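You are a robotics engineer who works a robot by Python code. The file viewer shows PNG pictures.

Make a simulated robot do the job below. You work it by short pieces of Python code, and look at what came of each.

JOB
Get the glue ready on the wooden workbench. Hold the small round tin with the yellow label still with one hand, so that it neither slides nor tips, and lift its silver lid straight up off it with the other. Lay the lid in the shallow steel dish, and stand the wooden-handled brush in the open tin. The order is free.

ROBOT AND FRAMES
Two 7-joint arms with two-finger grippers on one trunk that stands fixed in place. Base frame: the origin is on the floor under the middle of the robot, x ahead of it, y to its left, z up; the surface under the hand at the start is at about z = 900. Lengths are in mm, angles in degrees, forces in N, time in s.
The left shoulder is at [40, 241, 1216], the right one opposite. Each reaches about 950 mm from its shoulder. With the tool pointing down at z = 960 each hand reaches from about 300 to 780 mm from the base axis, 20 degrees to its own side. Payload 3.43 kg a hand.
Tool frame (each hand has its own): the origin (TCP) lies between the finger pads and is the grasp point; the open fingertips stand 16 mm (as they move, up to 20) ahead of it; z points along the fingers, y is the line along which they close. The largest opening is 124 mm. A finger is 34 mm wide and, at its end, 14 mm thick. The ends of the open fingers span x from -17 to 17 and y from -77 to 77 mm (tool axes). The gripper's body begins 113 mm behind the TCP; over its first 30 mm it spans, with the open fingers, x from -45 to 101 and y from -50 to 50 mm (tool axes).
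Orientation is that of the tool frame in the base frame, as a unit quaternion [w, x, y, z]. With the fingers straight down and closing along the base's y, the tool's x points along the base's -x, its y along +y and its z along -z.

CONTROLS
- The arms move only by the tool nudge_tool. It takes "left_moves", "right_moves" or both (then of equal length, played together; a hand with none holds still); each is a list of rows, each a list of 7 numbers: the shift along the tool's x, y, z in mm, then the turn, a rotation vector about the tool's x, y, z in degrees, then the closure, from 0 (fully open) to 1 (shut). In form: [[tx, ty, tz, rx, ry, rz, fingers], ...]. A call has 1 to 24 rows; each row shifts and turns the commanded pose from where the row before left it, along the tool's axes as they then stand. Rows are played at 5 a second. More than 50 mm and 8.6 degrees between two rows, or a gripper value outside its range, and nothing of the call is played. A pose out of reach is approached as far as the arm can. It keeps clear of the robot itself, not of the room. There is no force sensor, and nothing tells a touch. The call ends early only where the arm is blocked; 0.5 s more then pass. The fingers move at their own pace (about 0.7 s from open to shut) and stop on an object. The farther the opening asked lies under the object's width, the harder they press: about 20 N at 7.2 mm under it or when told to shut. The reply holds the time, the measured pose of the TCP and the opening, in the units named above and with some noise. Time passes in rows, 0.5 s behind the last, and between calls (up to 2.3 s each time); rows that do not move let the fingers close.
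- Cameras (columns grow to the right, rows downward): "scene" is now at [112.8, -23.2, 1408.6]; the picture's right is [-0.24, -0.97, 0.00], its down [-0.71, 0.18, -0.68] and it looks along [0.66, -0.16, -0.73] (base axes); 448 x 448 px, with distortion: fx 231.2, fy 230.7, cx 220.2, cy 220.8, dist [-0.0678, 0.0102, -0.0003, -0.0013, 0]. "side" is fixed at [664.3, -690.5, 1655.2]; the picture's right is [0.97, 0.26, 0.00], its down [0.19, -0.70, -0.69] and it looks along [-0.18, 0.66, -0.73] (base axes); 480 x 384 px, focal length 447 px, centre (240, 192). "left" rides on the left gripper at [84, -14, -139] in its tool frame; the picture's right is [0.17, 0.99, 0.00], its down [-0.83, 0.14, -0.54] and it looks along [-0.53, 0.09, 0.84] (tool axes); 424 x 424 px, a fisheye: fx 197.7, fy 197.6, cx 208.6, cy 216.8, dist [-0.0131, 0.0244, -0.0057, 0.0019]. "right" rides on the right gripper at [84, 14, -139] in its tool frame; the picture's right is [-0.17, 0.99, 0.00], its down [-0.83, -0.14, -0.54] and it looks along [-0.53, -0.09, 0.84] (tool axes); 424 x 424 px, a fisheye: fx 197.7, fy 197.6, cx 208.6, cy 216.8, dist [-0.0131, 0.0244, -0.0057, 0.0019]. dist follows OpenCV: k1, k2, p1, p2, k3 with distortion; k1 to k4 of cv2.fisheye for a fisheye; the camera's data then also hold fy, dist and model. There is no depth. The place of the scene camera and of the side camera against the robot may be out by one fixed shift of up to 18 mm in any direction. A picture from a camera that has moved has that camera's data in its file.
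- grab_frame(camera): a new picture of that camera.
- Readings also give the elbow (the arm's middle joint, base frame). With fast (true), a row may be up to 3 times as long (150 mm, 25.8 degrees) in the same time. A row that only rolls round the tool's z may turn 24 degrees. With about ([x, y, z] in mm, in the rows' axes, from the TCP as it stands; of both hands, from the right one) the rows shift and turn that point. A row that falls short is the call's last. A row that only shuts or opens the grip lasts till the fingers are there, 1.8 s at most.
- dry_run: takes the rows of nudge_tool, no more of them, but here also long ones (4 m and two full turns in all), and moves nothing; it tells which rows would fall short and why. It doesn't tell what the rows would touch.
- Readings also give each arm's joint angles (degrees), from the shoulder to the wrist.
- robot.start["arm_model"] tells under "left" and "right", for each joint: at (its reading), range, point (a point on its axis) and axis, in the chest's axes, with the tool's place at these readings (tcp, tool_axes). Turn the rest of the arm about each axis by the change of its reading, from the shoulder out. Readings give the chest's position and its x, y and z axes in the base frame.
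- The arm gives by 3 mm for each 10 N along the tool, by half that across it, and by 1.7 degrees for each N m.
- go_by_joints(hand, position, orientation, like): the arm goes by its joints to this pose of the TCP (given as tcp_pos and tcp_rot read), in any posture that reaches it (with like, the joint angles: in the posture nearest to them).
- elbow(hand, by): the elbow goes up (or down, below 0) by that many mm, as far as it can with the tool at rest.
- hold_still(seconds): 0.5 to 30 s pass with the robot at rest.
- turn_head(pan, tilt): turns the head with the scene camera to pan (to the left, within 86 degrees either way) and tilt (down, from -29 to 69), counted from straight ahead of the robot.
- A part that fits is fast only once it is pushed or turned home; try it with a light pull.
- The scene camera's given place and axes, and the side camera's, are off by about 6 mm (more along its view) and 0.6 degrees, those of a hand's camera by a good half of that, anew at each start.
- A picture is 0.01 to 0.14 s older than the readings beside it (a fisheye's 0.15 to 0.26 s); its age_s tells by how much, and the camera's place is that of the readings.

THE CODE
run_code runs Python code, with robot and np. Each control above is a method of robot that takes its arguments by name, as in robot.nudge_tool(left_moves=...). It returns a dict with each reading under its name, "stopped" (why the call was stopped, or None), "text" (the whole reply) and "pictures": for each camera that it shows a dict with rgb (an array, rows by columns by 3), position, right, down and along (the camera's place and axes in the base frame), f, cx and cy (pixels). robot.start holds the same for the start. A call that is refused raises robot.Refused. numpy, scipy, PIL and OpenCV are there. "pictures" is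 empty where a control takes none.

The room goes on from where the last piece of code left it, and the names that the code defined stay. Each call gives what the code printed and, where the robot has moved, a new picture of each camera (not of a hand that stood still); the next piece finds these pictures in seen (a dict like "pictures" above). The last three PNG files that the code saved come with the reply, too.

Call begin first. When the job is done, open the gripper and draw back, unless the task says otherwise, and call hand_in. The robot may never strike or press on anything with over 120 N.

Request:
begin()

```text
The code runs in /workdir/runs/start0.
clock: 0.0
left_tcp_pos: [319.9, 115.4, 1192.8]
left_tcp_rot: [0.001, 0.033, 0.999, 0.0]
left_gripper_width: 124.0
left_joint angles: [116.2, 37.5, -76.3, 125.0, -99.4, 125.4, -134.5]
left_elbow: [316.6, 441.1, 1360.0]
right_tcp_pos: [289.5, -178.3, 1270.4]
right_tcp_rot: [0.001, 0.033, 0.999, 0.0]
right_gripper_width: 123.8
right_joint angles: [123.9, 45.6, -70.8, 122.0, -99.7, 142.3, -142.5]
right_elbow: [261.5, -484.1, 1380.1]
chest position: [-1.0, -0.5, 1214.6]
chest axes: [[1.0, 0.0, 0.0], [0.0, 1.0, 0.0], [0.0, 0.0, 1.0]]
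head pan, tilt: [-14.0, 47.2]
at 0 s; pictures: scene, right, left, side
```

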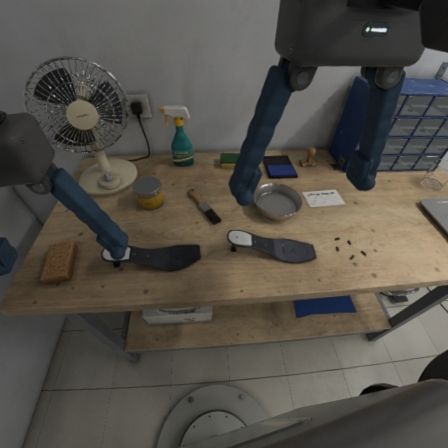

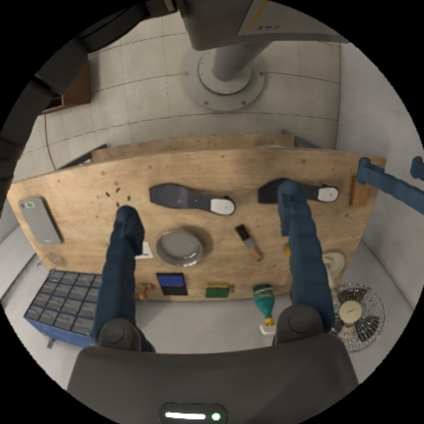

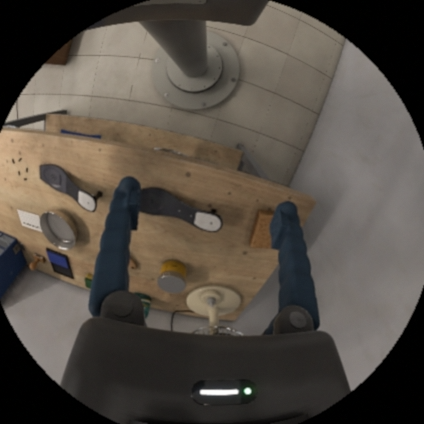

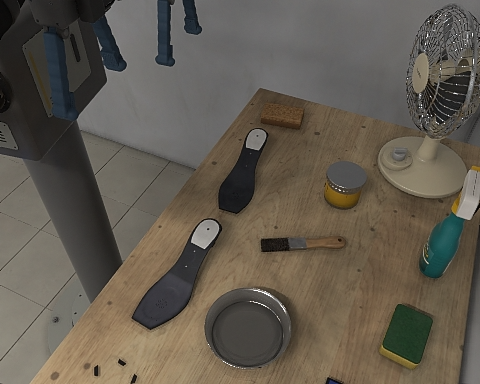

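```python
import numpy as np, cv2, json
from PIL import Image
from scipy.spatial.transform import Rotation as R
S=robot.start
print(S.keys())
for k,v in S.items():
    if k not in('pictures',): print(k, v)
for c,p in S['pictures'].items():
    print(c,{k:(v if k!='rgb' else v.shape) for k,v in p.items()})
def save(img,name,box=None,s=3):
    if box is not None:
        x0,y0,x1,y1=box; img=img[y0:y1,x0:x1]
    im=cv2.resize(img,None,fx=s,fy=s,interpolation=cv2.INTER_CUBIC)
    Image.fromarray(im).save(name)
save(S['pictures']['side']['rgb'],'side.png',(180,90,480,384),4)
save(S['pictures']['scene']['rgb'],'scene.png',(40,100,340,300),4)
```

```text
dict_keys(['stopped', 'text', 'clock', 'left_tcp_pos', 'left_tcp_rot', 'left_gripper_width', 'left_joint angles', 'left_elbow', 'right_tcp_pos', 'right_tcp_rot', 'right_gripper_width', 'right_joint angles', 'right_elbow', 'chest position', 'chest axes', 'head pan, tilt', 'pictures', 'arm_model'])
stopped None
text clock: 0.0
left_tcp_pos: [319.9, 115.4, 1192.8]
left_tcp_rot: [0.001, 0.033, 0.999, 0.0]
left_gripper_width: 124.0
left_joint angles: [116.2, 37.5, -76.3, 125.0, -99.4, 125.4, -134.5]
left_elbow: [316.6, 441.1, 1360.0]
right_tcp_pos: [289.5, -178.3, 1270.4]
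right_tcp_rot: [0.001, 0.033, 0.999, 0.0]
right_gripper_width: 123.8
right_joint angles: [123.9, 45.6, -70.8, 122.0, -99.7, 142.3, -142.5]
right_elbow: [261.5, -484.1, 1380.1]
chest position: [-1.0, -0.5, 1214.6]
chest axes: [[1.0, 0.0, 0.0], [0.0, 1.0, 0.0], [0.0, 0.0, 1.0]]
head pan, tilt: [-14.0, 47.2]
clock 0.0
left_tcp_pos [319.9, 115.4, 1192.8]
left_tcp_rot [0.001, 0.033, 0.999, 0.0]
left_gripper_width 124.0
left_joint angles [116.2, 37.5, -76.3, 125.0, -99.4, 125.4, -134.5]
left_elbow [316.6, 441.1, 1360.0]
right_tcp_pos [289.5, -178.3, 1270.4]
right_tcp_rot [0.001, 0.033, 0.999, 0.0]
right_gripper_width 123.8
right_joint angles [123.9, 45.6, -70.8, 122.0, -99.7, 142.3, -142.5]
right_elbow [261.5, -484.1, 1380.1]
chest position [-1.0, -0.5, 1214.6]
chest axes [[1.0, 0.0, 0.0], [0.0, 1.0, 0.0], [0.0, 0.0, 1.0]]
head pan, tilt [-14.0, 47.2]
arm_model {'left': {'at': [116.2, 37.48, -76.33, 124.97, -99.45, 125.45, -134.49], 'range': [[-66.0, 170.0], [-23.0, 147.0], [-147.0, 147.0], [2.0, 144.0], [-164.0, 164.0], [-164.0, 164.0], [-172.0, 172.0]], 'point': [[40.0, 168.3, 0.0], [40.0, 241.2, 0.0], [118.2, 308.1, 38.5], [314.1, 440.0, 143.1], [333.7, 337.4, 180.4], [320.4, 115.5, 222.7], [320.3, 115.4, 167.7]], 'axis': [[0.0, -1.0, 0.0], [-0.4415, 0.0, 0.8973], [-0.712, -0.6085, -0.3504], [0.558, -0.1876, -0.8083], [0.0589, 0.9806, -0.1869], [0.6571, 0.5656, 0.4983], [0.001, 0.0022, 1.0]], 'slides': [False, False, False, False, False, False, False], 'tcp': [320.1, 115.0, -22.3], 'tool_axes': [[-0.9978, 0.0664, 0.0009], [0.0664, 0.9978, -0.0023], [-0.001, -0.0022, -1.0]]}, 'right': {'at': [123.94, 45.64, -70.84, 122.02, -99.67, 142.29, -142.47], 'range': [[-66.0, 170.0], [-23.0, 147.0], [-147.0, 147.0], [2.0, 144.0], [-164.0, 164.0], [-164.0, 164.0], [-172.0, 172.0]], 'point':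 [[40.0, -168.4, 0.0], [40.0, -241.3, 0.0], [103.7, -319.8, 42.9], [264.2, -482.5, 163.3], [287.2, -390.5, 220.9], [289.9, -178.0, 298.7], [289.9, -178.0, 243.7]], 'axis': [[0.0, -1.0, 0.0], [0.5583, 0.0, -0.8296], [0.5801, -0.7149, 0.3903], [-0.722, -0.2294, 0.6527], [0.0122, 0.939, 0.3436], [-0.4794, 0.7216, -0.4995], [-0.0006, 0.0006, -1.0]], 'slides': [False, False, False, False, False, False, False], 'tcp': [289.8, -177.9, 53.7], 'tool_axes': [[-0.9976, 0.0687, 0.0006], [0.0687, 0.9976, 0.0005], [-0.0006, 0.0006, -1.0]]}}
scene {'position': array([ 112.8,  -23.2, 1408.6]), 'right': array([-0.2422, -0.9702,  0.    ]), 'down': array([-0.712 ,  0.1777, -0.6794]), 'along': array([ 0.6591, -0.1645, -0.7338]), 'f': 231.2, 'cx': 220.2, 'cy': 220.8, 'fy': 230.7, 'dist': array([-0.0678,  0.0102, -0.0003, -0.0013,  0.    ]), 'model': 'radial', 'age_s': 0.092, 'rgb': (448, 448, 3)}
right {'position': array([ 207.2, -158.9, 1408.5]), 'right': array([2.326e-01, 9.726e-01, 2.000e-04]), 'down': array([ 0.8204, -0.1963,  0.5371]), 'along': array([ 0.5225, -0.1247, -0.8436]), 'f': 197.7, 'cx': 208.6, 'cy': 216.8, 'fy': 197.6, 'dist': array([-0.0131,  0.0244, -0.0057,  0.0019]), 'model': 'fisheye', 'age_s': 0.198, 'rgb': (424, 424, 3)}
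left {'position': array([ 236. ,  106.1, 1333. ]), 'right': array([-0.0996,  0.995 , -0.0018]), 'down': array([0.8378, 0.0849, 0.5393]), 'along': array([ 0.5368,  0.0522, -0.8421]), 'f': 197.7, 'cx': 208.6, 'cy': 216.8, 'fy': 197.6, 'dist': array([-0.0131,  0.0244, -0.0057,  0.0019]), 'model': 'fisheye', 'age_s': 0.205, 'rgb': (424, 424, 3)}
side {'position': array([ 664.3, -690.5, 1655.2]), 'right': array([0.9653, 0.261 , 0.    ]), 'down': array([ 0.1896, -0.7013, -0.6872]), 'along': array([-0.1794,  0.6634, -0.7265]), 'f': 446.6, 'cx': 240.0, 'cy': 192.0, 'age_s': 0.092, 'rgb': (384, 480, 3)}
at 0 s; pictures: side.png, scene.png
```

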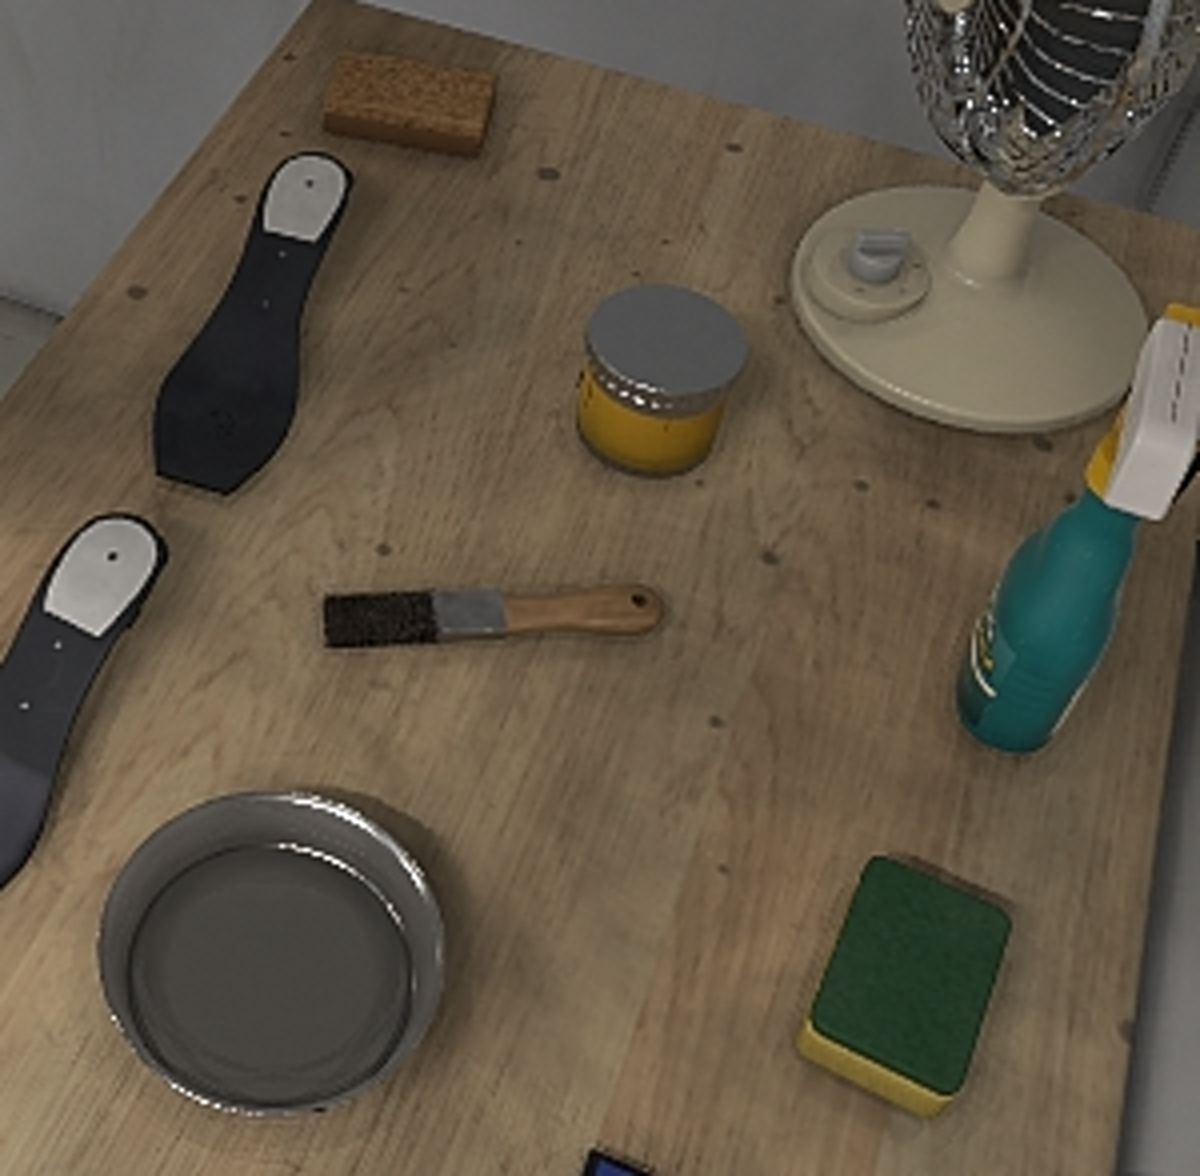

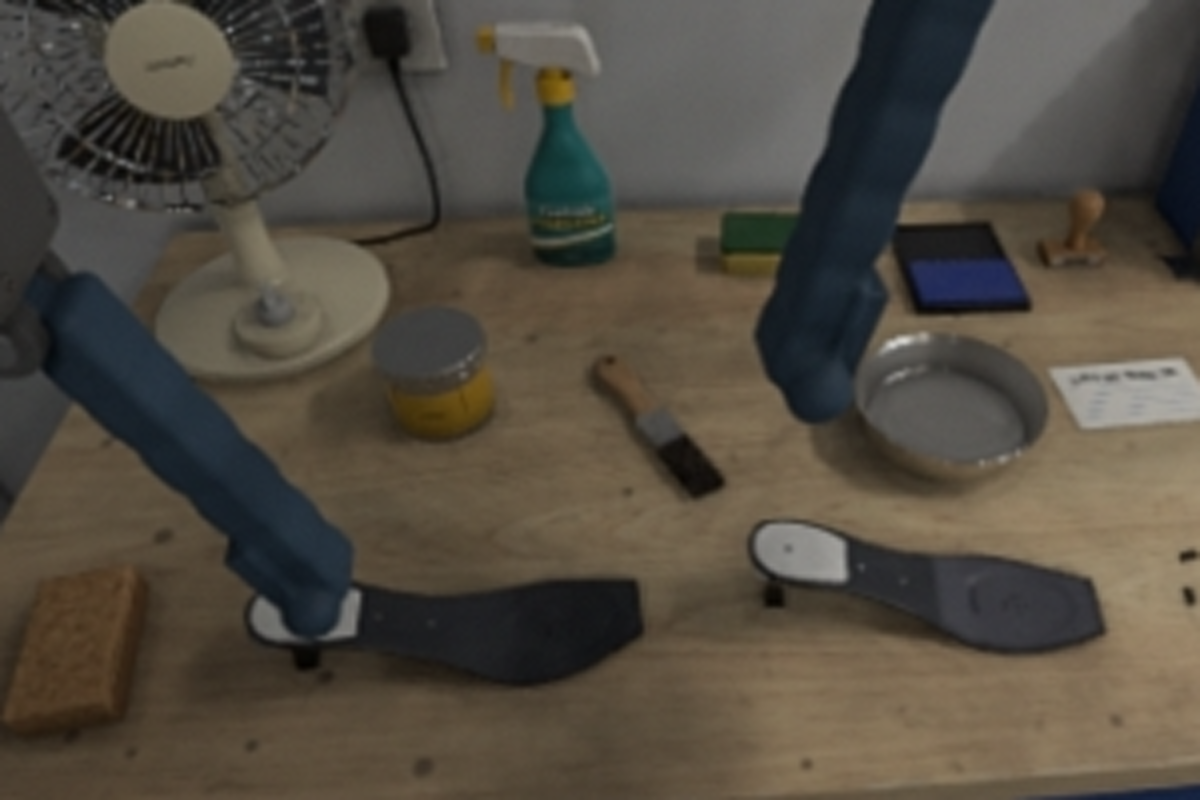

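```python
def K(p): return np.array([[p['f'],0,p['cx']],[0,p.get('fy',p['f']),p['cy']],[0,0,1.]])
def Rc(p): return np.array([p['right'],p['down'],p['along']]).T
def ray(p,uv):
    uv=np.array(uv,float).reshape(-1,1,2)
    m=p.get('model')
    if m=='fisheye': n=cv2.fisheye.undistortPoints(uv,K(p),np.array(p['dist'],float))
    elif m: n=cv2.undistortPoints(uv,K(p),np.array(p['dist'],float))
    else: n=cv2.undistortPoints(uv,K(p),None)
    n=n.reshape(-1,2); d=np.c_[n,np.ones(len(n))]@Rc(p).T
    d/=np.linalg.norm(d,axis=1)[:,None]
    return d if len(d)>1 else d[0]
def proj(p,X):
    X=np.array(X,float).reshape(-1,3); c=(X-p['position'])@Rc(p)
    m=p.get('model')
    if m=='fisheye':
        r=np.hypot(c[:,0],c[:,1]); th=np.arctan2(r,c[:,2]); k=p['dist']
        td=th*(1+k[0]*th**2+k[1]*th**4+k[2]*th**6+k[3]*th**8)
        u=np.c_[p['f']*td*c[:,0]/np.maximum(r,1e-9)+p['cx'],p['fy']*td*c[:,1]/np.maximum(r,1e-9)+p['cy']]
    else:
        u=cv2.projectPoints(c,np.zeros(3),np.zeros(3),K(p),np.array(p['dist'],float) if m else None)[0].reshape(-1,2)
    return u if len(u)>1 else u[0]
def onz(p,uv,z):
    d=ray(p,uv); o=np.array(p['position'])
    if d.ndim==1: return o+d*(z-o[2])/d[2]
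    return o+d*((z-o[2])/d[:,2])[:,None]
def tri(obs):
    A=np.zeros((3,3));b=np.zeros(3)
    for p,uv in obs:
        d=ray(p,uv);M=np.eye(3)-np.outer(d,d);A+=M;b+=M@p['position']
    X=np.linalg.solve(A,b)
    return X,[np.round(proj(p,X)-uv,1) for p,uv in obs]
np.set_printoptions(precision=1,suppress=True)
P0=S['pictures']
sd=lambda x,y:(180+x/4-.375,90+y/4-.375)
sc=lambda x,y:(40+x/4-.375,100+y/4-.375)
for n,a,b in [('lid',(667,341),(430,342)),('brush hole',(639,600),(607,362)),('brush end',(325,620),(711,490)),('dish rim c',(272,952),(952,402)),('heel dot',(112,556),(789,549)),('knot',(383,549),(628,492)),('knot2',(136,292),(423,768)),('knot3',(547,173),(163,537)),('knob',(882,243),(275,302))]:
    print(n,tri([(P0['side'],sd(*a)),(P0['scene'],sc(*b))]), onz(P0['side'],sd(*a),900),onz(P0['scene'],sc(*b),900))
save(P0['left']['rgb'],'l.png',(0,120,330,350),4)
save(P0['right']['rgb'],'r.png',(100,130,400,350),4)
```

```text
lid (array([708.5,  57. , 963.7]), [array([ 0.9, -1.2]), array([0.8, 0.7])]) [711.  121.1 900. ] [798.9  71.2 900. ]
brush hole (array([719.3, -78.7, 905.8]), [array([ 1.7, -1.9]), array([1.2, 1. ])]) [716.8 -79.9 900. ] [732.8 -76.2 900. ]
brush end (array([ 562.2, -130.7,  899.4]), [array([ 1.8, -1.5]), array([1.3, 1. ])]) [ 559.6 -135.9  900. ] [ 566.4 -127.7  900. ]
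dish rim c (array([ 585.4, -330.6,  924. ]), [array([ 2.5, -1.7]), array([1.4, 0.9])]) [ 579.2 -323.2  900. ] [ 613.9 -343.   900. ]
heel dot (array([ 456.3, -156.7,  949.4]), [array([ 2. , -1.4]), array([1.6, 1.1])]) [ 438.7 -124.3  900. ] [ 498.2 -167.8  900. ]
knot (array([580.7, -70.9, 893.3]), [array([ 1.6, -1.5]), array([1.3, 1. ])]) [579.  -81.3 900. ] [579.4 -67.3 900. ]
knot2 (array([389.1,  86.5, 897.2]), [array([ 1.2, -1.1]), array([1.4, 1. ])]) [388.4  78.9 900. ] [391.  89. 900.]
knot3 (array([618.1, 269.4, 896.6]), [array([ 0.5, -0.8]), array([0.8, 0.6])]) [617.5 261.2 900. ] [617.6 270.1 900. ]
knob (array([824.1, 190. , 946.9]), [array([ 0.2, -0.3]), array([0.2, 0.2])]) [834.2 247.  900. ] [897.8 212.5 900. ]
at 0 s; pictures: l.png, r.png
```

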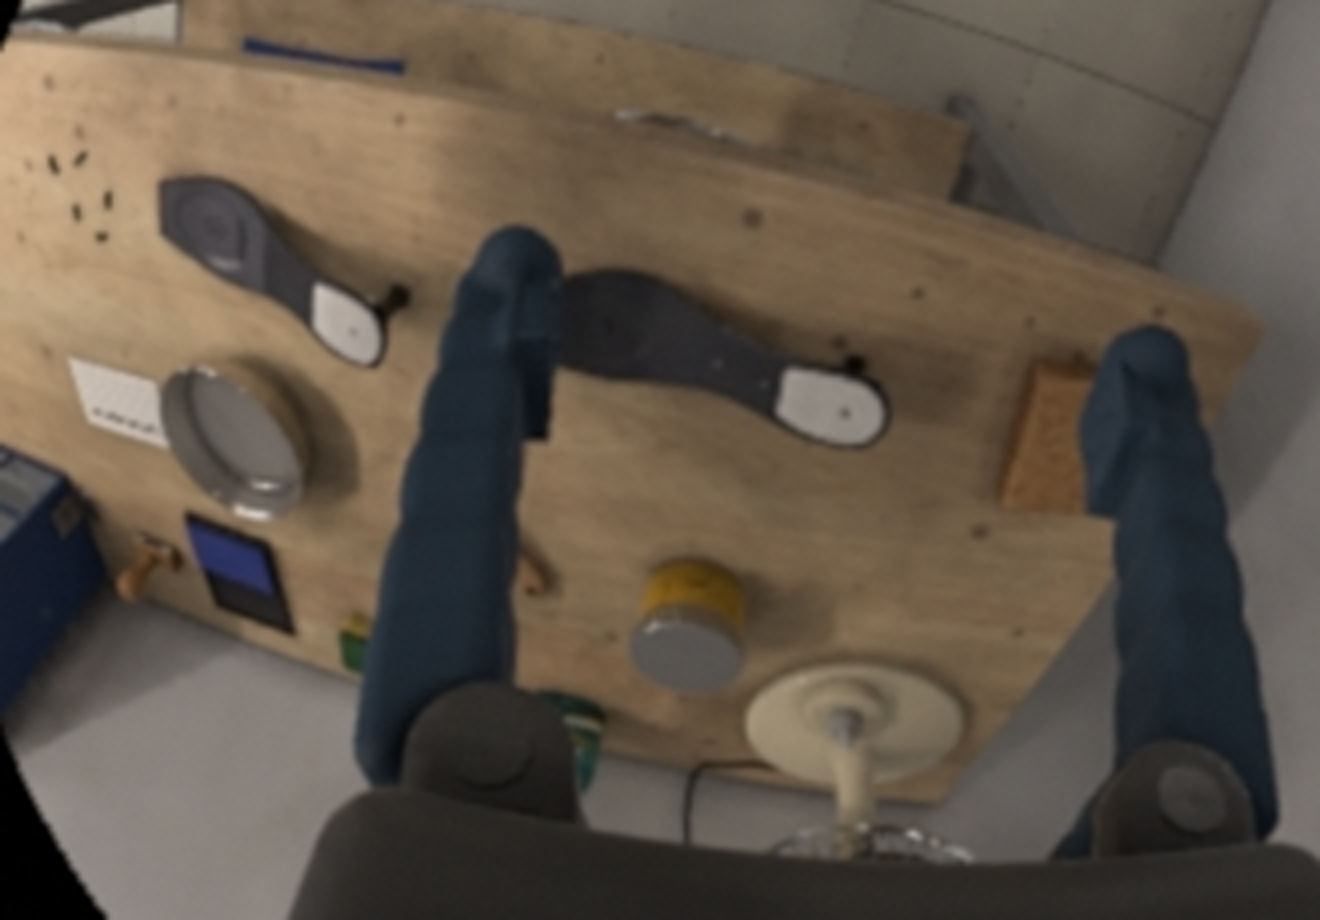

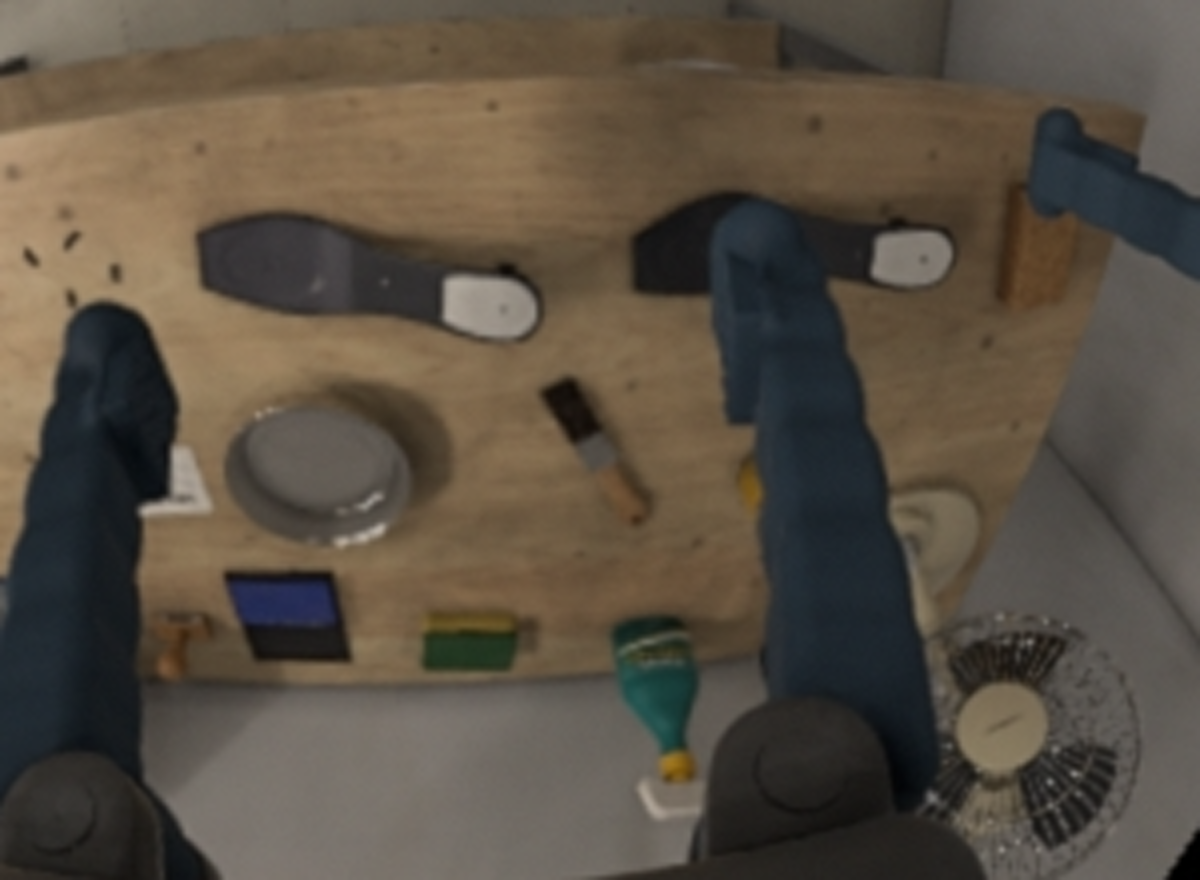

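```python
lf=lambda x,y:(x/4-.375,120+y/4-.375)
rf=lambda x,y:(100+x/4-.375,130+y/4-.375)
print('fan hub',tri([(P0['side'],(421,73)),(P0['scene'],sc(169,62)),(P0['right'],rf(1003,727))]))
print('spray neck',tri([(P0['side'],sd(1115,465)),(P0['scene'],sc(556,88)),(P0['right'],rf(676,765))]))
print('spray nozzle',tri([(P0['side'],sd(1185,315)),(P0['scene'],sc(486,40))]))
print('heel L',tri([(P0['side'],sd(310,183)),(P0['left'],lf(845,412)),(P0['right'],rf(923,259))]))
print('heel R',tri([(P0['side'],sd(112,556)),(P0['scene'],sc(789,549)),(P0['left'],lf(353,331)),(P0['right'],rf(503,309))]))
print('knot2',tri([(P0['side'],sd(136,292)),(P0['scene'],sc(423,768)),(P0['left'],lf(752,217)),(P0['right'],rf(814,124))]))
print('knot3',tri([(P0['side'],sd(547,173)),(P0['scene'],sc(163,537)),(P0['left'],lf(980,531)),(P0['right'],rf(986,343))]))
print('lid',tri([(P0['side'],sd(667,341)),(P0['scene'],sc(430,342)),(P0['left'],lf(688,660))]))
print('lid edges',onz(P0['side'],[sd(586,335),sd(749,348)],964))
print('cork',onz(P0['side'],[sd(340,55),sd(498,72),sd(482,130),sd(325,110)],925))
print('fan base',onz(P0['side'],[sd(792,290),sd(900,405),sd(1020,430),sd(1147,330),sd(930,187)],910))
# cage
h,_=tri([(P0['side'],(421,73)),(P0['scene'],sc(169,62))])
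for uv in [(27,95),(127,112),(80,153),(75,58)]:
    d=ray(P0['scene'],uv); d0=h-P0['scene']['position']; print(np.degrees(np.arccos(d@d0/np.linalg.norm(d0))), np.linalg.norm(np.cross(d,d0)))
AM=S['arm_model']; CH=np.array(S['chest position'])
def fk(hand,q,full=False):
    m=AM[hand]; Rm=np.eye(3); t=np.zeros(3); pts=[]
    for i in range(7):
        a=np.array(m['axis'][i]);a=a/np.linalg.norm(a);p=np.array(m['point'][i])
        pts.append(Rm@p+t+CH)
        Ri=R.from_rotvec(a*np.radians(q[i]-m['at'][i])).as_matrix()
        t=t+Rm@(p-Ri@p); Rm=Rm@Ri
    pos=Rm@np.array(m['tcp'])+t+CH; Ro=Rm@np.array(m['tool_axes']).T
    return (pos,Ro,np.array(pts)) if full else (pos,Ro)
print(fk('left',S['left_joint angles'],True))
save(P0['side']['rgb'],'side.png',(0,0,240,190),5)
```

```text
fan hub (array([ 814. ,  181.1, 1162.9]), [array([ 1.8, -1.2]), array([ 3.3, -2.6]), array([ 1.9, -3.5])])
spray neck (array([ 901.3,  -86.8, 1072.3]), [array([ 2.4, -1.2]), array([ 3.6, -1.6]), array([ 2.7, -2.6])])
spray nozzle (array([ 919.4,  -23.2, 1106.8]), [array([ 0.2, -0.4]), array([0.1, 0.2])])
heel L (array([486.6, 132.7, 964.6]), [array([0.8, 0.2]), array([-1.3,  0.2]), array([ 0.8, -0.9])])
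heel R (array([ 459.9, -166.2,  958.4]), [array([ 2.1, -0.4]), array([ 5. , -2.9]), array([ 1.2, -0.9]), array([ 3. , -2.7])])
knot2 (array([393.6,  76.3, 904.4]), [array([ 1.6, -0.3]), array([ 4.9, -3. ]), array([ 1.5, -1.3]), array([ 2.2, -2.1])])
knot3 (array([620. , 255.9, 905.7]), [array([ 0.9, -0.3]), array([ 4.3, -2.7]), array([ 1.5, -0.6]), array([ 1.5, -2.1])])
lid (array([706.9,  49.5, 972.1]), [array([ 0.4, -1.8]), array([ 2.7, -1.5]), array([ 2.2, -1.7])])
lid edges [[663.2  45.4 964. ]
 [751.1  58.6 964. ]]
cork [[461.6 320.4 925. ]
 [570.5 329.4 925. ]
 [571.  263.  925. ]
 [465.9 257.  925. ]]
fan base [[779.7 175.4 910. ]
 [845.2  92.3 910. ]
 [911.3  89.9 910. ]
 [987.1 195.  910. ]
 [860.8 299.4 910. ]]
9.287081151897281 125.03928529925483
8.79592211608796 118.47992595511221
7.511209724300818 101.28283303657582
10.133728236581144 136.32429383678365
(array([ 318.9,  114.4, 1192.4]), array([[-1. ,  0.1, -0. ],
       [ 0.1,  1. , -0. ],
       [ 0. , -0. , -1. ]]), array([[  39. ,  167.8, 1214.6],
       [  39. ,  240.7, 1214.6],
       [ 117.2,  307.6, 1253.1],
       [ 313. ,  439.6, 1357.7],
       [ 332.6,  337. , 1395. ],
       [ 319.2,  115.1, 1437.4],
       [ 319.1,  115. , 1382.4]]))
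at 0 s; pictures: side.png
```

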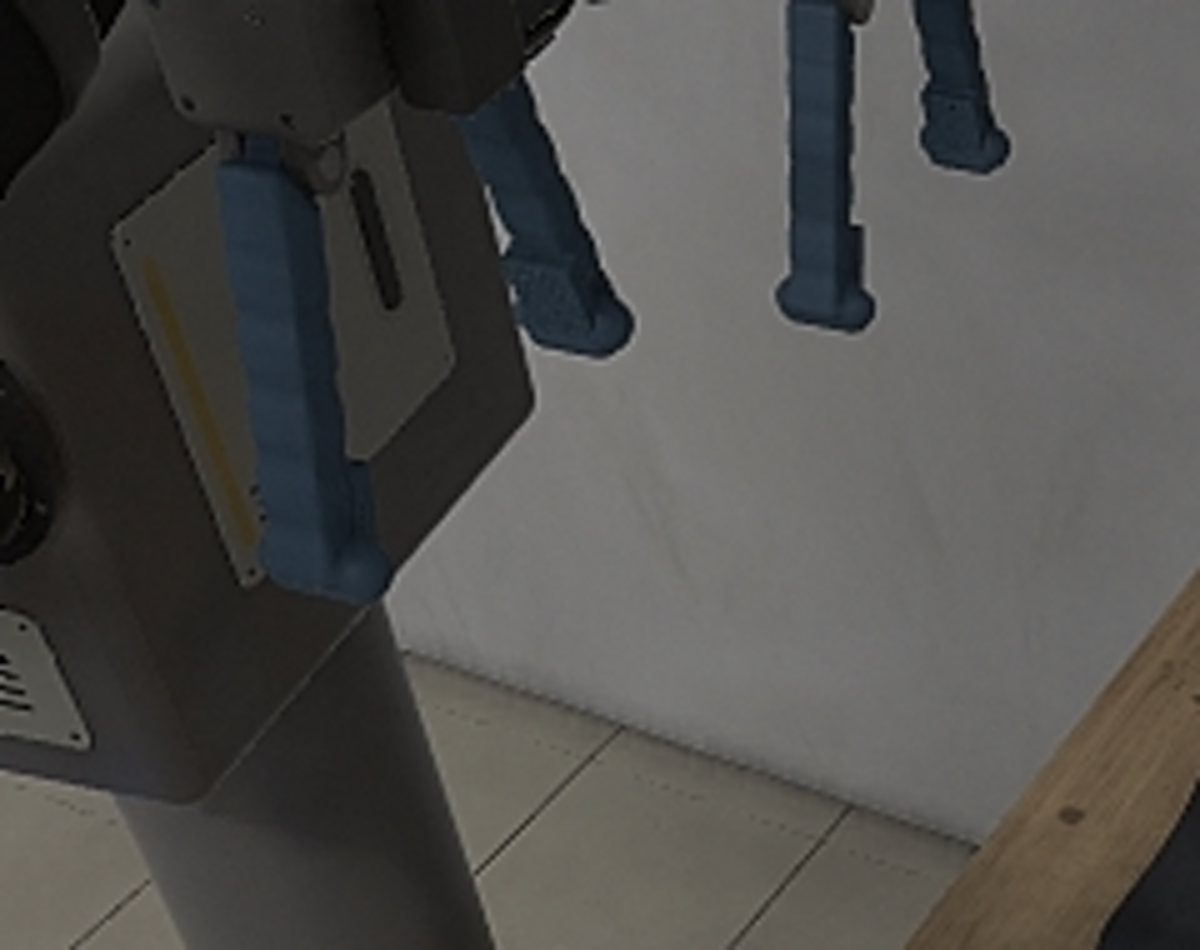

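```python
print('wall/floor',onz(P0['left'],[lf(1268,5),lf(1160,262)],0), onz(P0['side'],[(405/5,650/5),(975/5,850/5)],0), onz(P0['scene'],[(50,388),(20,447)],0))
print('table corner',onz(P0['side'],(260,88),902),onz(P0['left'],lf(1262,320),902))
from scipy.optimize import least_squares
def Rtool(az,tilt,camup=True):
    # az: heading of fingers (deg), tilt: angle below horizontal. camup: tool x up/forward
    a,t=np.radians([az,tilt]); z=np.array([np.cos(a)*np.cos(t),np.sin(a)*np.cos(t),-np.sin(t)])
    x=np.array([np.cos(a)*np.sin(t),np.sin(a)*np.sin(t),np.cos(t)])*(1 if camup else -1)
    return np.array([x,np.cross(z,x),z]).T
def ik_all(hand,pos,Rm,n=30,seed=0):
    rng=np.random.default_rng(seed); rg=np.array(AM[hand]['range']); out=[]
    for i in range(n):
        q0=rng.uniform(rg[:,0],rg[:,1])
        def f(q):
            p,r=fk(hand,q); return np.r_[p-pos,200*R.from_matrix(r@Rm.T).as_rotvec()]
        s=least_squares(f,q0,bounds=(rg[:,0]+3,rg[:,1]-3) if False else (rg[:,0],rg[:,1]),max_nfev=40)
        if s.cost<0.5: out.append(s.x)
    return out
import time;t=time.time()
for q in ik_all('left',np.array([707,52,928.]),Rtool(-50,22),20): print('L',q,fk('left',q,True)[2][3])
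for cu in (True,False):
  for q in ik_all('right',np.array([707,52,975.]),Rtool(60,60,cu),16): print('R',cu,q,fk('right',q,True)[2][3])
print(time.time()-t)
```

```text
wall/floor [[202.3 871.9   0. ]
 [733.4 782.6   0. ]] [[-776.6 1061.1    0. ]
 [ -19.2  914.5    0. ]] [[444.3 799.3   0. ]
 [225.9 890.4   0. ]]
table corner [424.5 424.3 902. ] [426.5 415.1 902. ]
L [  82.    37.  -109.6   85.2   91.8    3.2  172. ] [ 344.6  437.8 1161.3]
L [  30.   -10.2    9.8   85.2 -163.9   87.3  -81.3] [246.3 181.3 916.9]
L [  44.6   31.   -49.3   85.2 -116.    36.9  -33.5] [282.4 409.2 996.7]
L [  79.1   37.7 -105.    85.2   74.6    0.1 -171.9] [ 340.   441.1 1148.6]
L [ 33.5 -21.2  24.4  85.2  60.8 -97.1 143.3] [253.7 120.4 941.5]
L [ 60.   37.8 -75.1  85.2  86.5 -19.  169. ] [ 309.7  441.2 1067.5]
L [  79.    37.8 -104.8   85.2  162.9   -0.    99.7] [ 339.9  441.2 1148.2]
R True [  78.3   10.1  -71.7   60.4 -124.6   81.4  -36.9] [ 399.2 -276.7 1150.4]
R True [  73.5    8.   -61.3   60.4 -136.1   88.5  -41.2] [ 394.6 -265.6 1124.7]
R True [  87.7   11.5  -90.6   60.4 -103.9   68.8  -31.9] [ 403.8 -284.3 1199.9]
R False [ 112.3   -2.1 -146.8   60.5  -23.1   40.4  129. ] [ 386.9 -210.9 1329.3]
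R False [  97.4    9.8 -110.1   60.5  -80.9   56.5  148.7] [ 403.3 -275.1 1250.9]
3.1593899726867676
at 0 s; pictures: none, as the robot has not moved
```

```python
ST={'r':S}
GR={'left':0.0,'right':0.0}
def q2R(q): return R.from_quat([q[1],q[2],q[3],q[0]]).as_matrix()
def R2q(M): q=R.from_matrix(M).as_quat(); return [float(q[3]),float(q[0]),float(q[1]),float(q[2])]
def pose(h): r=ST['r']; return np.array(r[h+'_tcp_pos'],float),q2R(r[h+'_tcp_rot'])
def rows_to(p0,R0,p1,R1,g,mm=30,deg=6,n=None):
    rv=R.from_matrix(R0.T@R1).as_rotvec()
    if n is None: n=max(1,int(np.ceil(max(np.linalg.norm(p1-p0)/mm,np.degrees(np.linalg.norm(rv))/deg))))
    rows=[];Rk=R0
    for i in range(n):
        rows.append([float(v) for v in np.r_[Rk.T@(p1-p0)/n,np.degrees(rv)/n,g]])
        Rk=Rk@R.from_rotvec(rv/n).as_matrix()
    return rows
def upd(r):
    ST['r']={**ST['r'],**r}
    if r.get('stopped'): print('STOPPED',r['stopped'])
    return r
def rep(h):
    r=ST['r'];p,M=pose(h);z=M[:,2]
    print(h,p,'az %.1f tilt %.1f'%(np.degrees(np.arctan2(z[1],z[0])),np.degrees(np.arcsin(-z[2]))),'y',np.round(M[:,1]*100),'w',r[h+'_gripper_width'],'q',r[h+'_joint angles'],'el',r[h+'_elbow'])
def play(h,rows):
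    for i in range(0,len(rows),24):
        r=upd(robot.nudge_tool(**{h+'_moves':rows[i:i+24]}))
        if r.get('stopped'): break
    GR[h]=rows[-1][6]
    return r
def move(h,p1,R1=None,g=None,mm=30,deg=6,quiet=False):
    p0,R0=pose(h)
    if R1 is None: R1=R0
    if g is None: g=GR[h]
    r=play(h,rows_to(p0,R0,np.array(p1,float),R1,g,mm,deg))
    if not quiet: rep(h)
    return r
def rel(h,d,g=None,mm=20):
    p0,R0=pose(h)
    r=play(h,rows_to(p0,R0,p0+np.array(d,float),R0,GR[h] if g is None else g,mm)); rep(h); return r
def dry(h,way):
    p0,R0=pose(h);rows=[]
    for p1,R1 in way:
        p1=np.array(p1,float); rows+=rows_to(p0,R0,p1,R1,GR[h],n=max(1,24//len(way))); p0,R0=p1,R1
    print(robot.dry_run(**{h+'_moves':rows})['text'])
def grab(c):
    r=robot.grab_frame(camera=c); upd({k:v for k,v in r.items() if k!='pictures'}); return r['pictures'][c]
dry('right',[((520,-180,1130),Rtool(40,65))])
dry('left',[((500,260,1100),Rtool(-50,40))])
for q in ik_all('right',np.array([520,-180,1130.]),Rtool(40,65),12): print('R',q,fk('right',q,True)[2][3])
for q in ik_all('left',np.array([560,230,1080.]),Rtool(-50,35),12): print('L',q,fk('left',q,True)[2][3])
```

```text
every row is in reach
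every row is in reach
R [  76.6   46.9  -48.8  116.  -138.7  123.5  -19.7] [ 303.9 -493.2 1172.7]
R [  84.4   50.6  -59.2  116.  -129.2  113.1  -13.5] [ 292.4 -507.9 1205.7]
R [  87.9   51.8  -63.7  116.  -125.7  109.3  -11.4] [ 287.8 -512.4 1219.2]
R [-24.8 147.   27.  116.  -57.5  43.1  -9.6] [ 196.5 -429.5 1488.6]
L [-43.2 113.7  34.3 117.4 129.5 -22.2 158. ] [ 169.7  568.9 1316.1]
L [  37.1   59.6  -21.9  117.4 -115.1   74.   -31.3] [ 180.1  550.7 1076.2]
L [ 72.9  73.9 -69.2 117.4 -95.6  48.4 -23.9] [ 166.   584.6 1187.1]
L [  36.2    6.1   20.3  117.4  157.6  163.7 -105.3] [277.1 290.3 939. ]
at 0 s; pictures: scene, side
```

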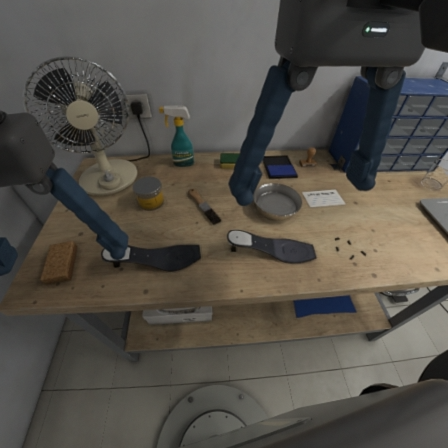

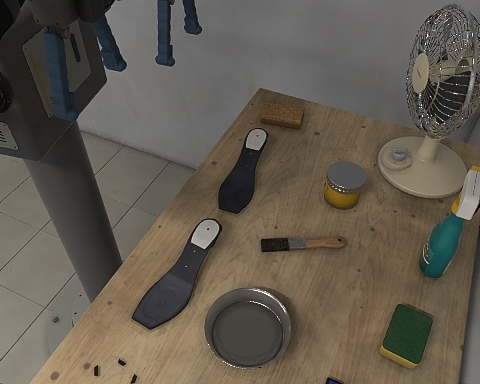

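```python
r=move('right',(540,-170,1120),Rtool(40,65),mm=30,deg=7)
VR=[grab('right')]
save(VR[-1]['rgb'],'r.png',None,3)
```

```text
right [ 540.3 -169.3 1118. ] az 40.8 tilt 65.1 y [ 64. -77.  -1.] w 123.8 q [83.8, 48.3, -61.2, 112.9, -130.1, 110.8, -13.1] el [303.9, -494.9, 1201.2]
at 5 s; pictures: scene, right, side, r.png
```

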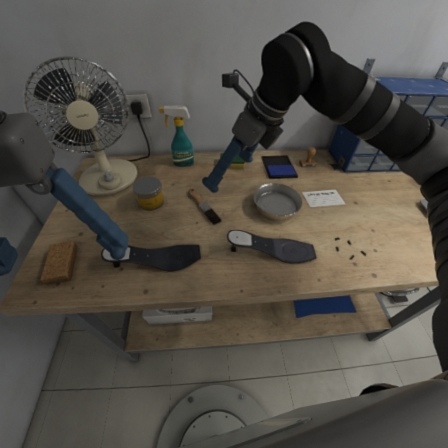

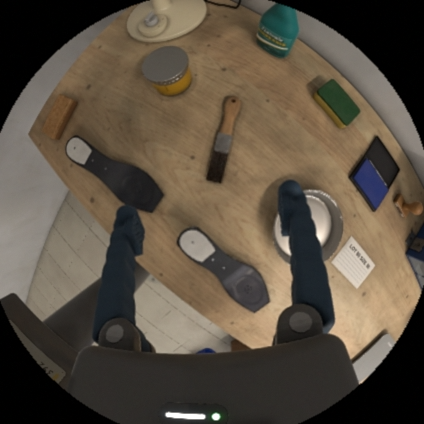

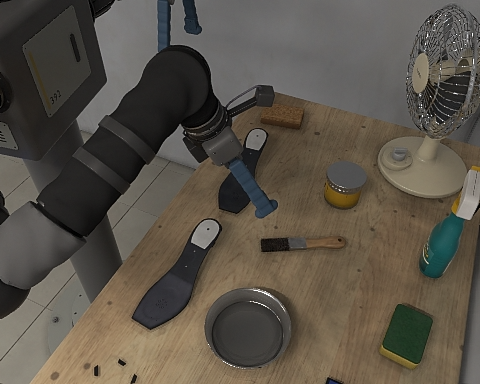

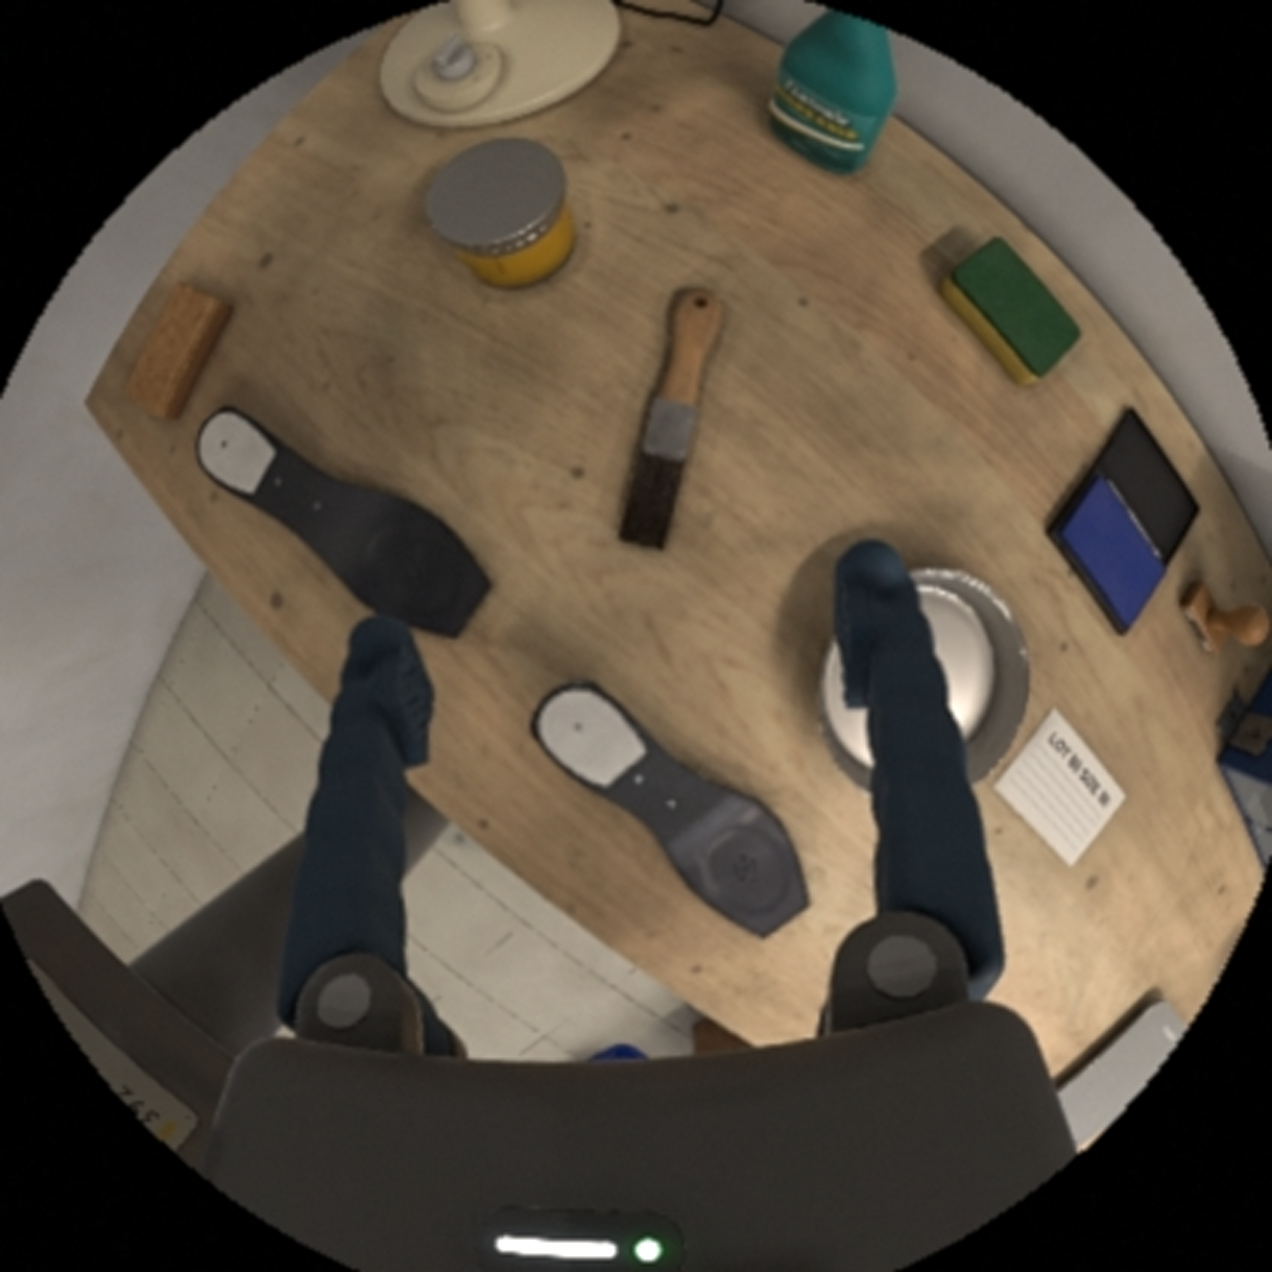

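```python
dry('left',[((580,200,1060),Rtool(-50,40))])
r=move('left',(580,200,1060),Rtool(-50,40),mm=30,deg=7)
VL=[grab('left')]
save(VL[-1]['rgb'],'l.png',None,3)
```

```text
every row is in reach
left [ 579.9  200.3 1061.5] az -50.8 tilt 40.1 y [-77. -64.   1.] w 124.0 q [66.1, 64.5, -60.2, 114.1, -107.9, 60.2, -21.0] el [213.0, 558.7, 1158.3]
at 9 s; pictures: scene, left, side, l.png
```

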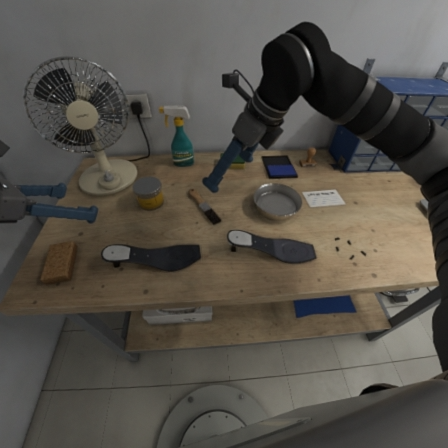

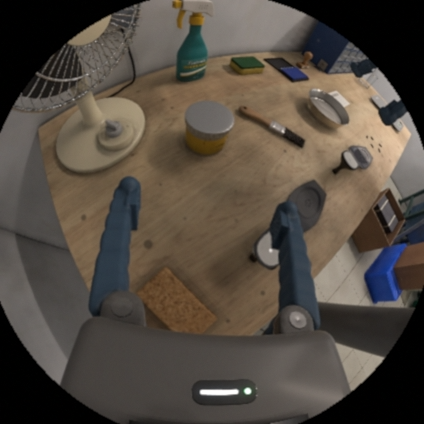

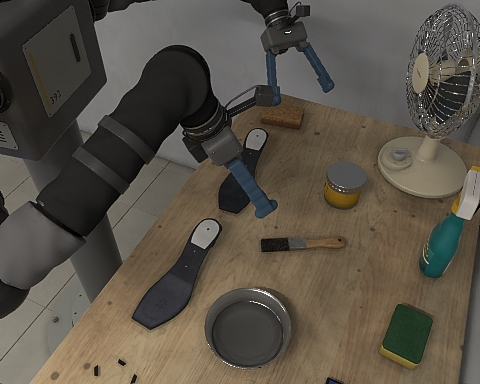

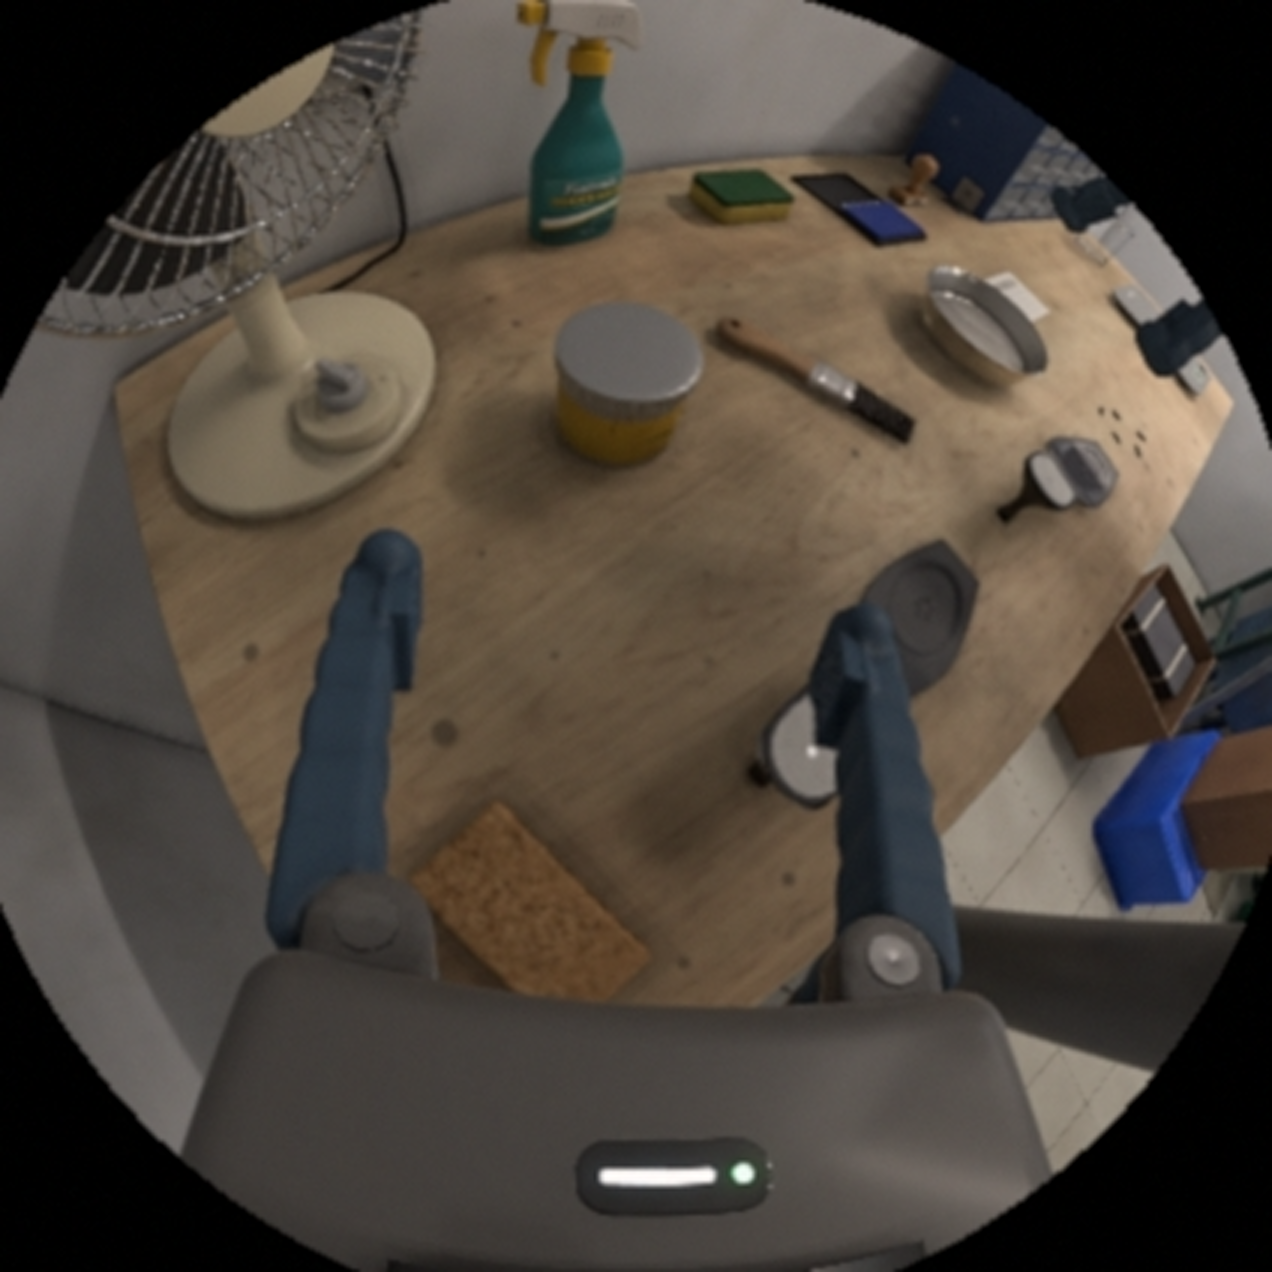

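```python
t3=lambda x,y:(x/3-1/3,y/3-1/3)
A,B=VR[0],VL[0]
for n,a,b in [('knot',(577,471),(855,453)),('knot3',(265,260),(444,733)),('knot4',(627,135),(517,323)),('hole',(701,302),(736,324)),('lid',(497,193),(629,353)),('heel',(224,444),(812,751))]:
    print(n,tri([(A,t3(*a)),(B,t3(*b))]))
print('knot3',tri([(P0['left'],lf(980,531)),(B,t3(444,733))]))
print('knot2',tri([(P0['left'],lf(752,217)),(P0['right'],rf(814,124)),(A,t3(277,600))]))
print('knot',tri([(P0['right'],rf(631,385)),(A,t3(577,471))]))
def circ(c,r,z,n=90):
    a=np.linspace(0,2*np.pi,n); return np.c_[c[0]+r*np.cos(a),c[1]+r*np.sin(a),np.full(n,z)]
def view(p,center,half=45,s=8,curves=(),pts=()):
    uv=proj(p,center) if len(center)==3 else center
    x0=int(round(uv[0]))-half;y0=int(round(uv[1]))-half
    img=cv2.copyMakeBorder(p['rgb'],300,300,300,300,cv2.BORDER_CONSTANT)[y0+300:y0+300+2*half,x0+300:x0+300+2*half]
    im=cv2.resize(img,None,fx=s,fy=s,interpolation=cv2.INTER_CUBIC)
    im=(255*(im/255.)**0.75).astype(np.uint8)
    cols=[(255,0,0),(0,255,0),(0,200,255),(255,0,255),(255,255,0)]
    for i,c in enumerate(curves):
        u=(np.atleast_2d(proj(p,c))-[x0,y0]+.5)*s-.5
        for a in u: cv2.circle(im,(int(round(a[0])),int(round(a[1]))),1,cols[i%5],-1)
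    cv2.putText(im,'%d,%d x%d'%(x0,y0,s),(3,14),0,.5,(255,255,255),1)
    return im
def out(ims,name='o.png'): Image.fromarray(np.hstack(ims)).save(name)
c=(706,50)
cv=[circ(c,44,972),circ(c,44,958),circ(c,41,903)]
out([view(A,(706,50,945),40,9,cv),view(B,(706,50,945),40,9,cv)])
out([view(P0['side'],(706,50,945),40,9),view(B,(706,50,945),40,9)],'o2.png')
```

```text
knot (array([589.5, -84.8, 896.7]), [array([ 1. , -1.9]), array([1.3, 1.3])])
knot3 (array([627.4, 256.4, 902.5]), [array([ 0.2, -0.5]), array([0.7, 0.7])])
knot4 (array([841.3,  31.2, 894.9]), [array([ 0.1, -0.1]), array([0.1, 0.1])])
hole (array([728.1, -95.8, 908.9]), [array([ 0.5, -1. ]), array([0.6, 0.8])])
lid (array([716.9,  44.2, 963.1]), [array([ 0.3, -0.8]), array([0.6, 0.7])])
heel (array([491.8, 137.7, 957.1]), [array([ 1. , -1.5]), array([1.9, 1.7])])
knot3 (array([630.7, 255.8, 896.4]), [array([ 0.3, -0.1]), array([ 0.2, -0.5])])
knot2 (array([397.6,  71.3, 904.7]), [array([-0.7,  0.1]), array([ 0.7, -0.5]), array([ 0.5, -0.3])])
knot (array([584.3, -89.8, 911.1]), [array([0.5, 0. ]), array([0.6, 0.5])])
at 9 s; pictures: o.png, o2.png
```

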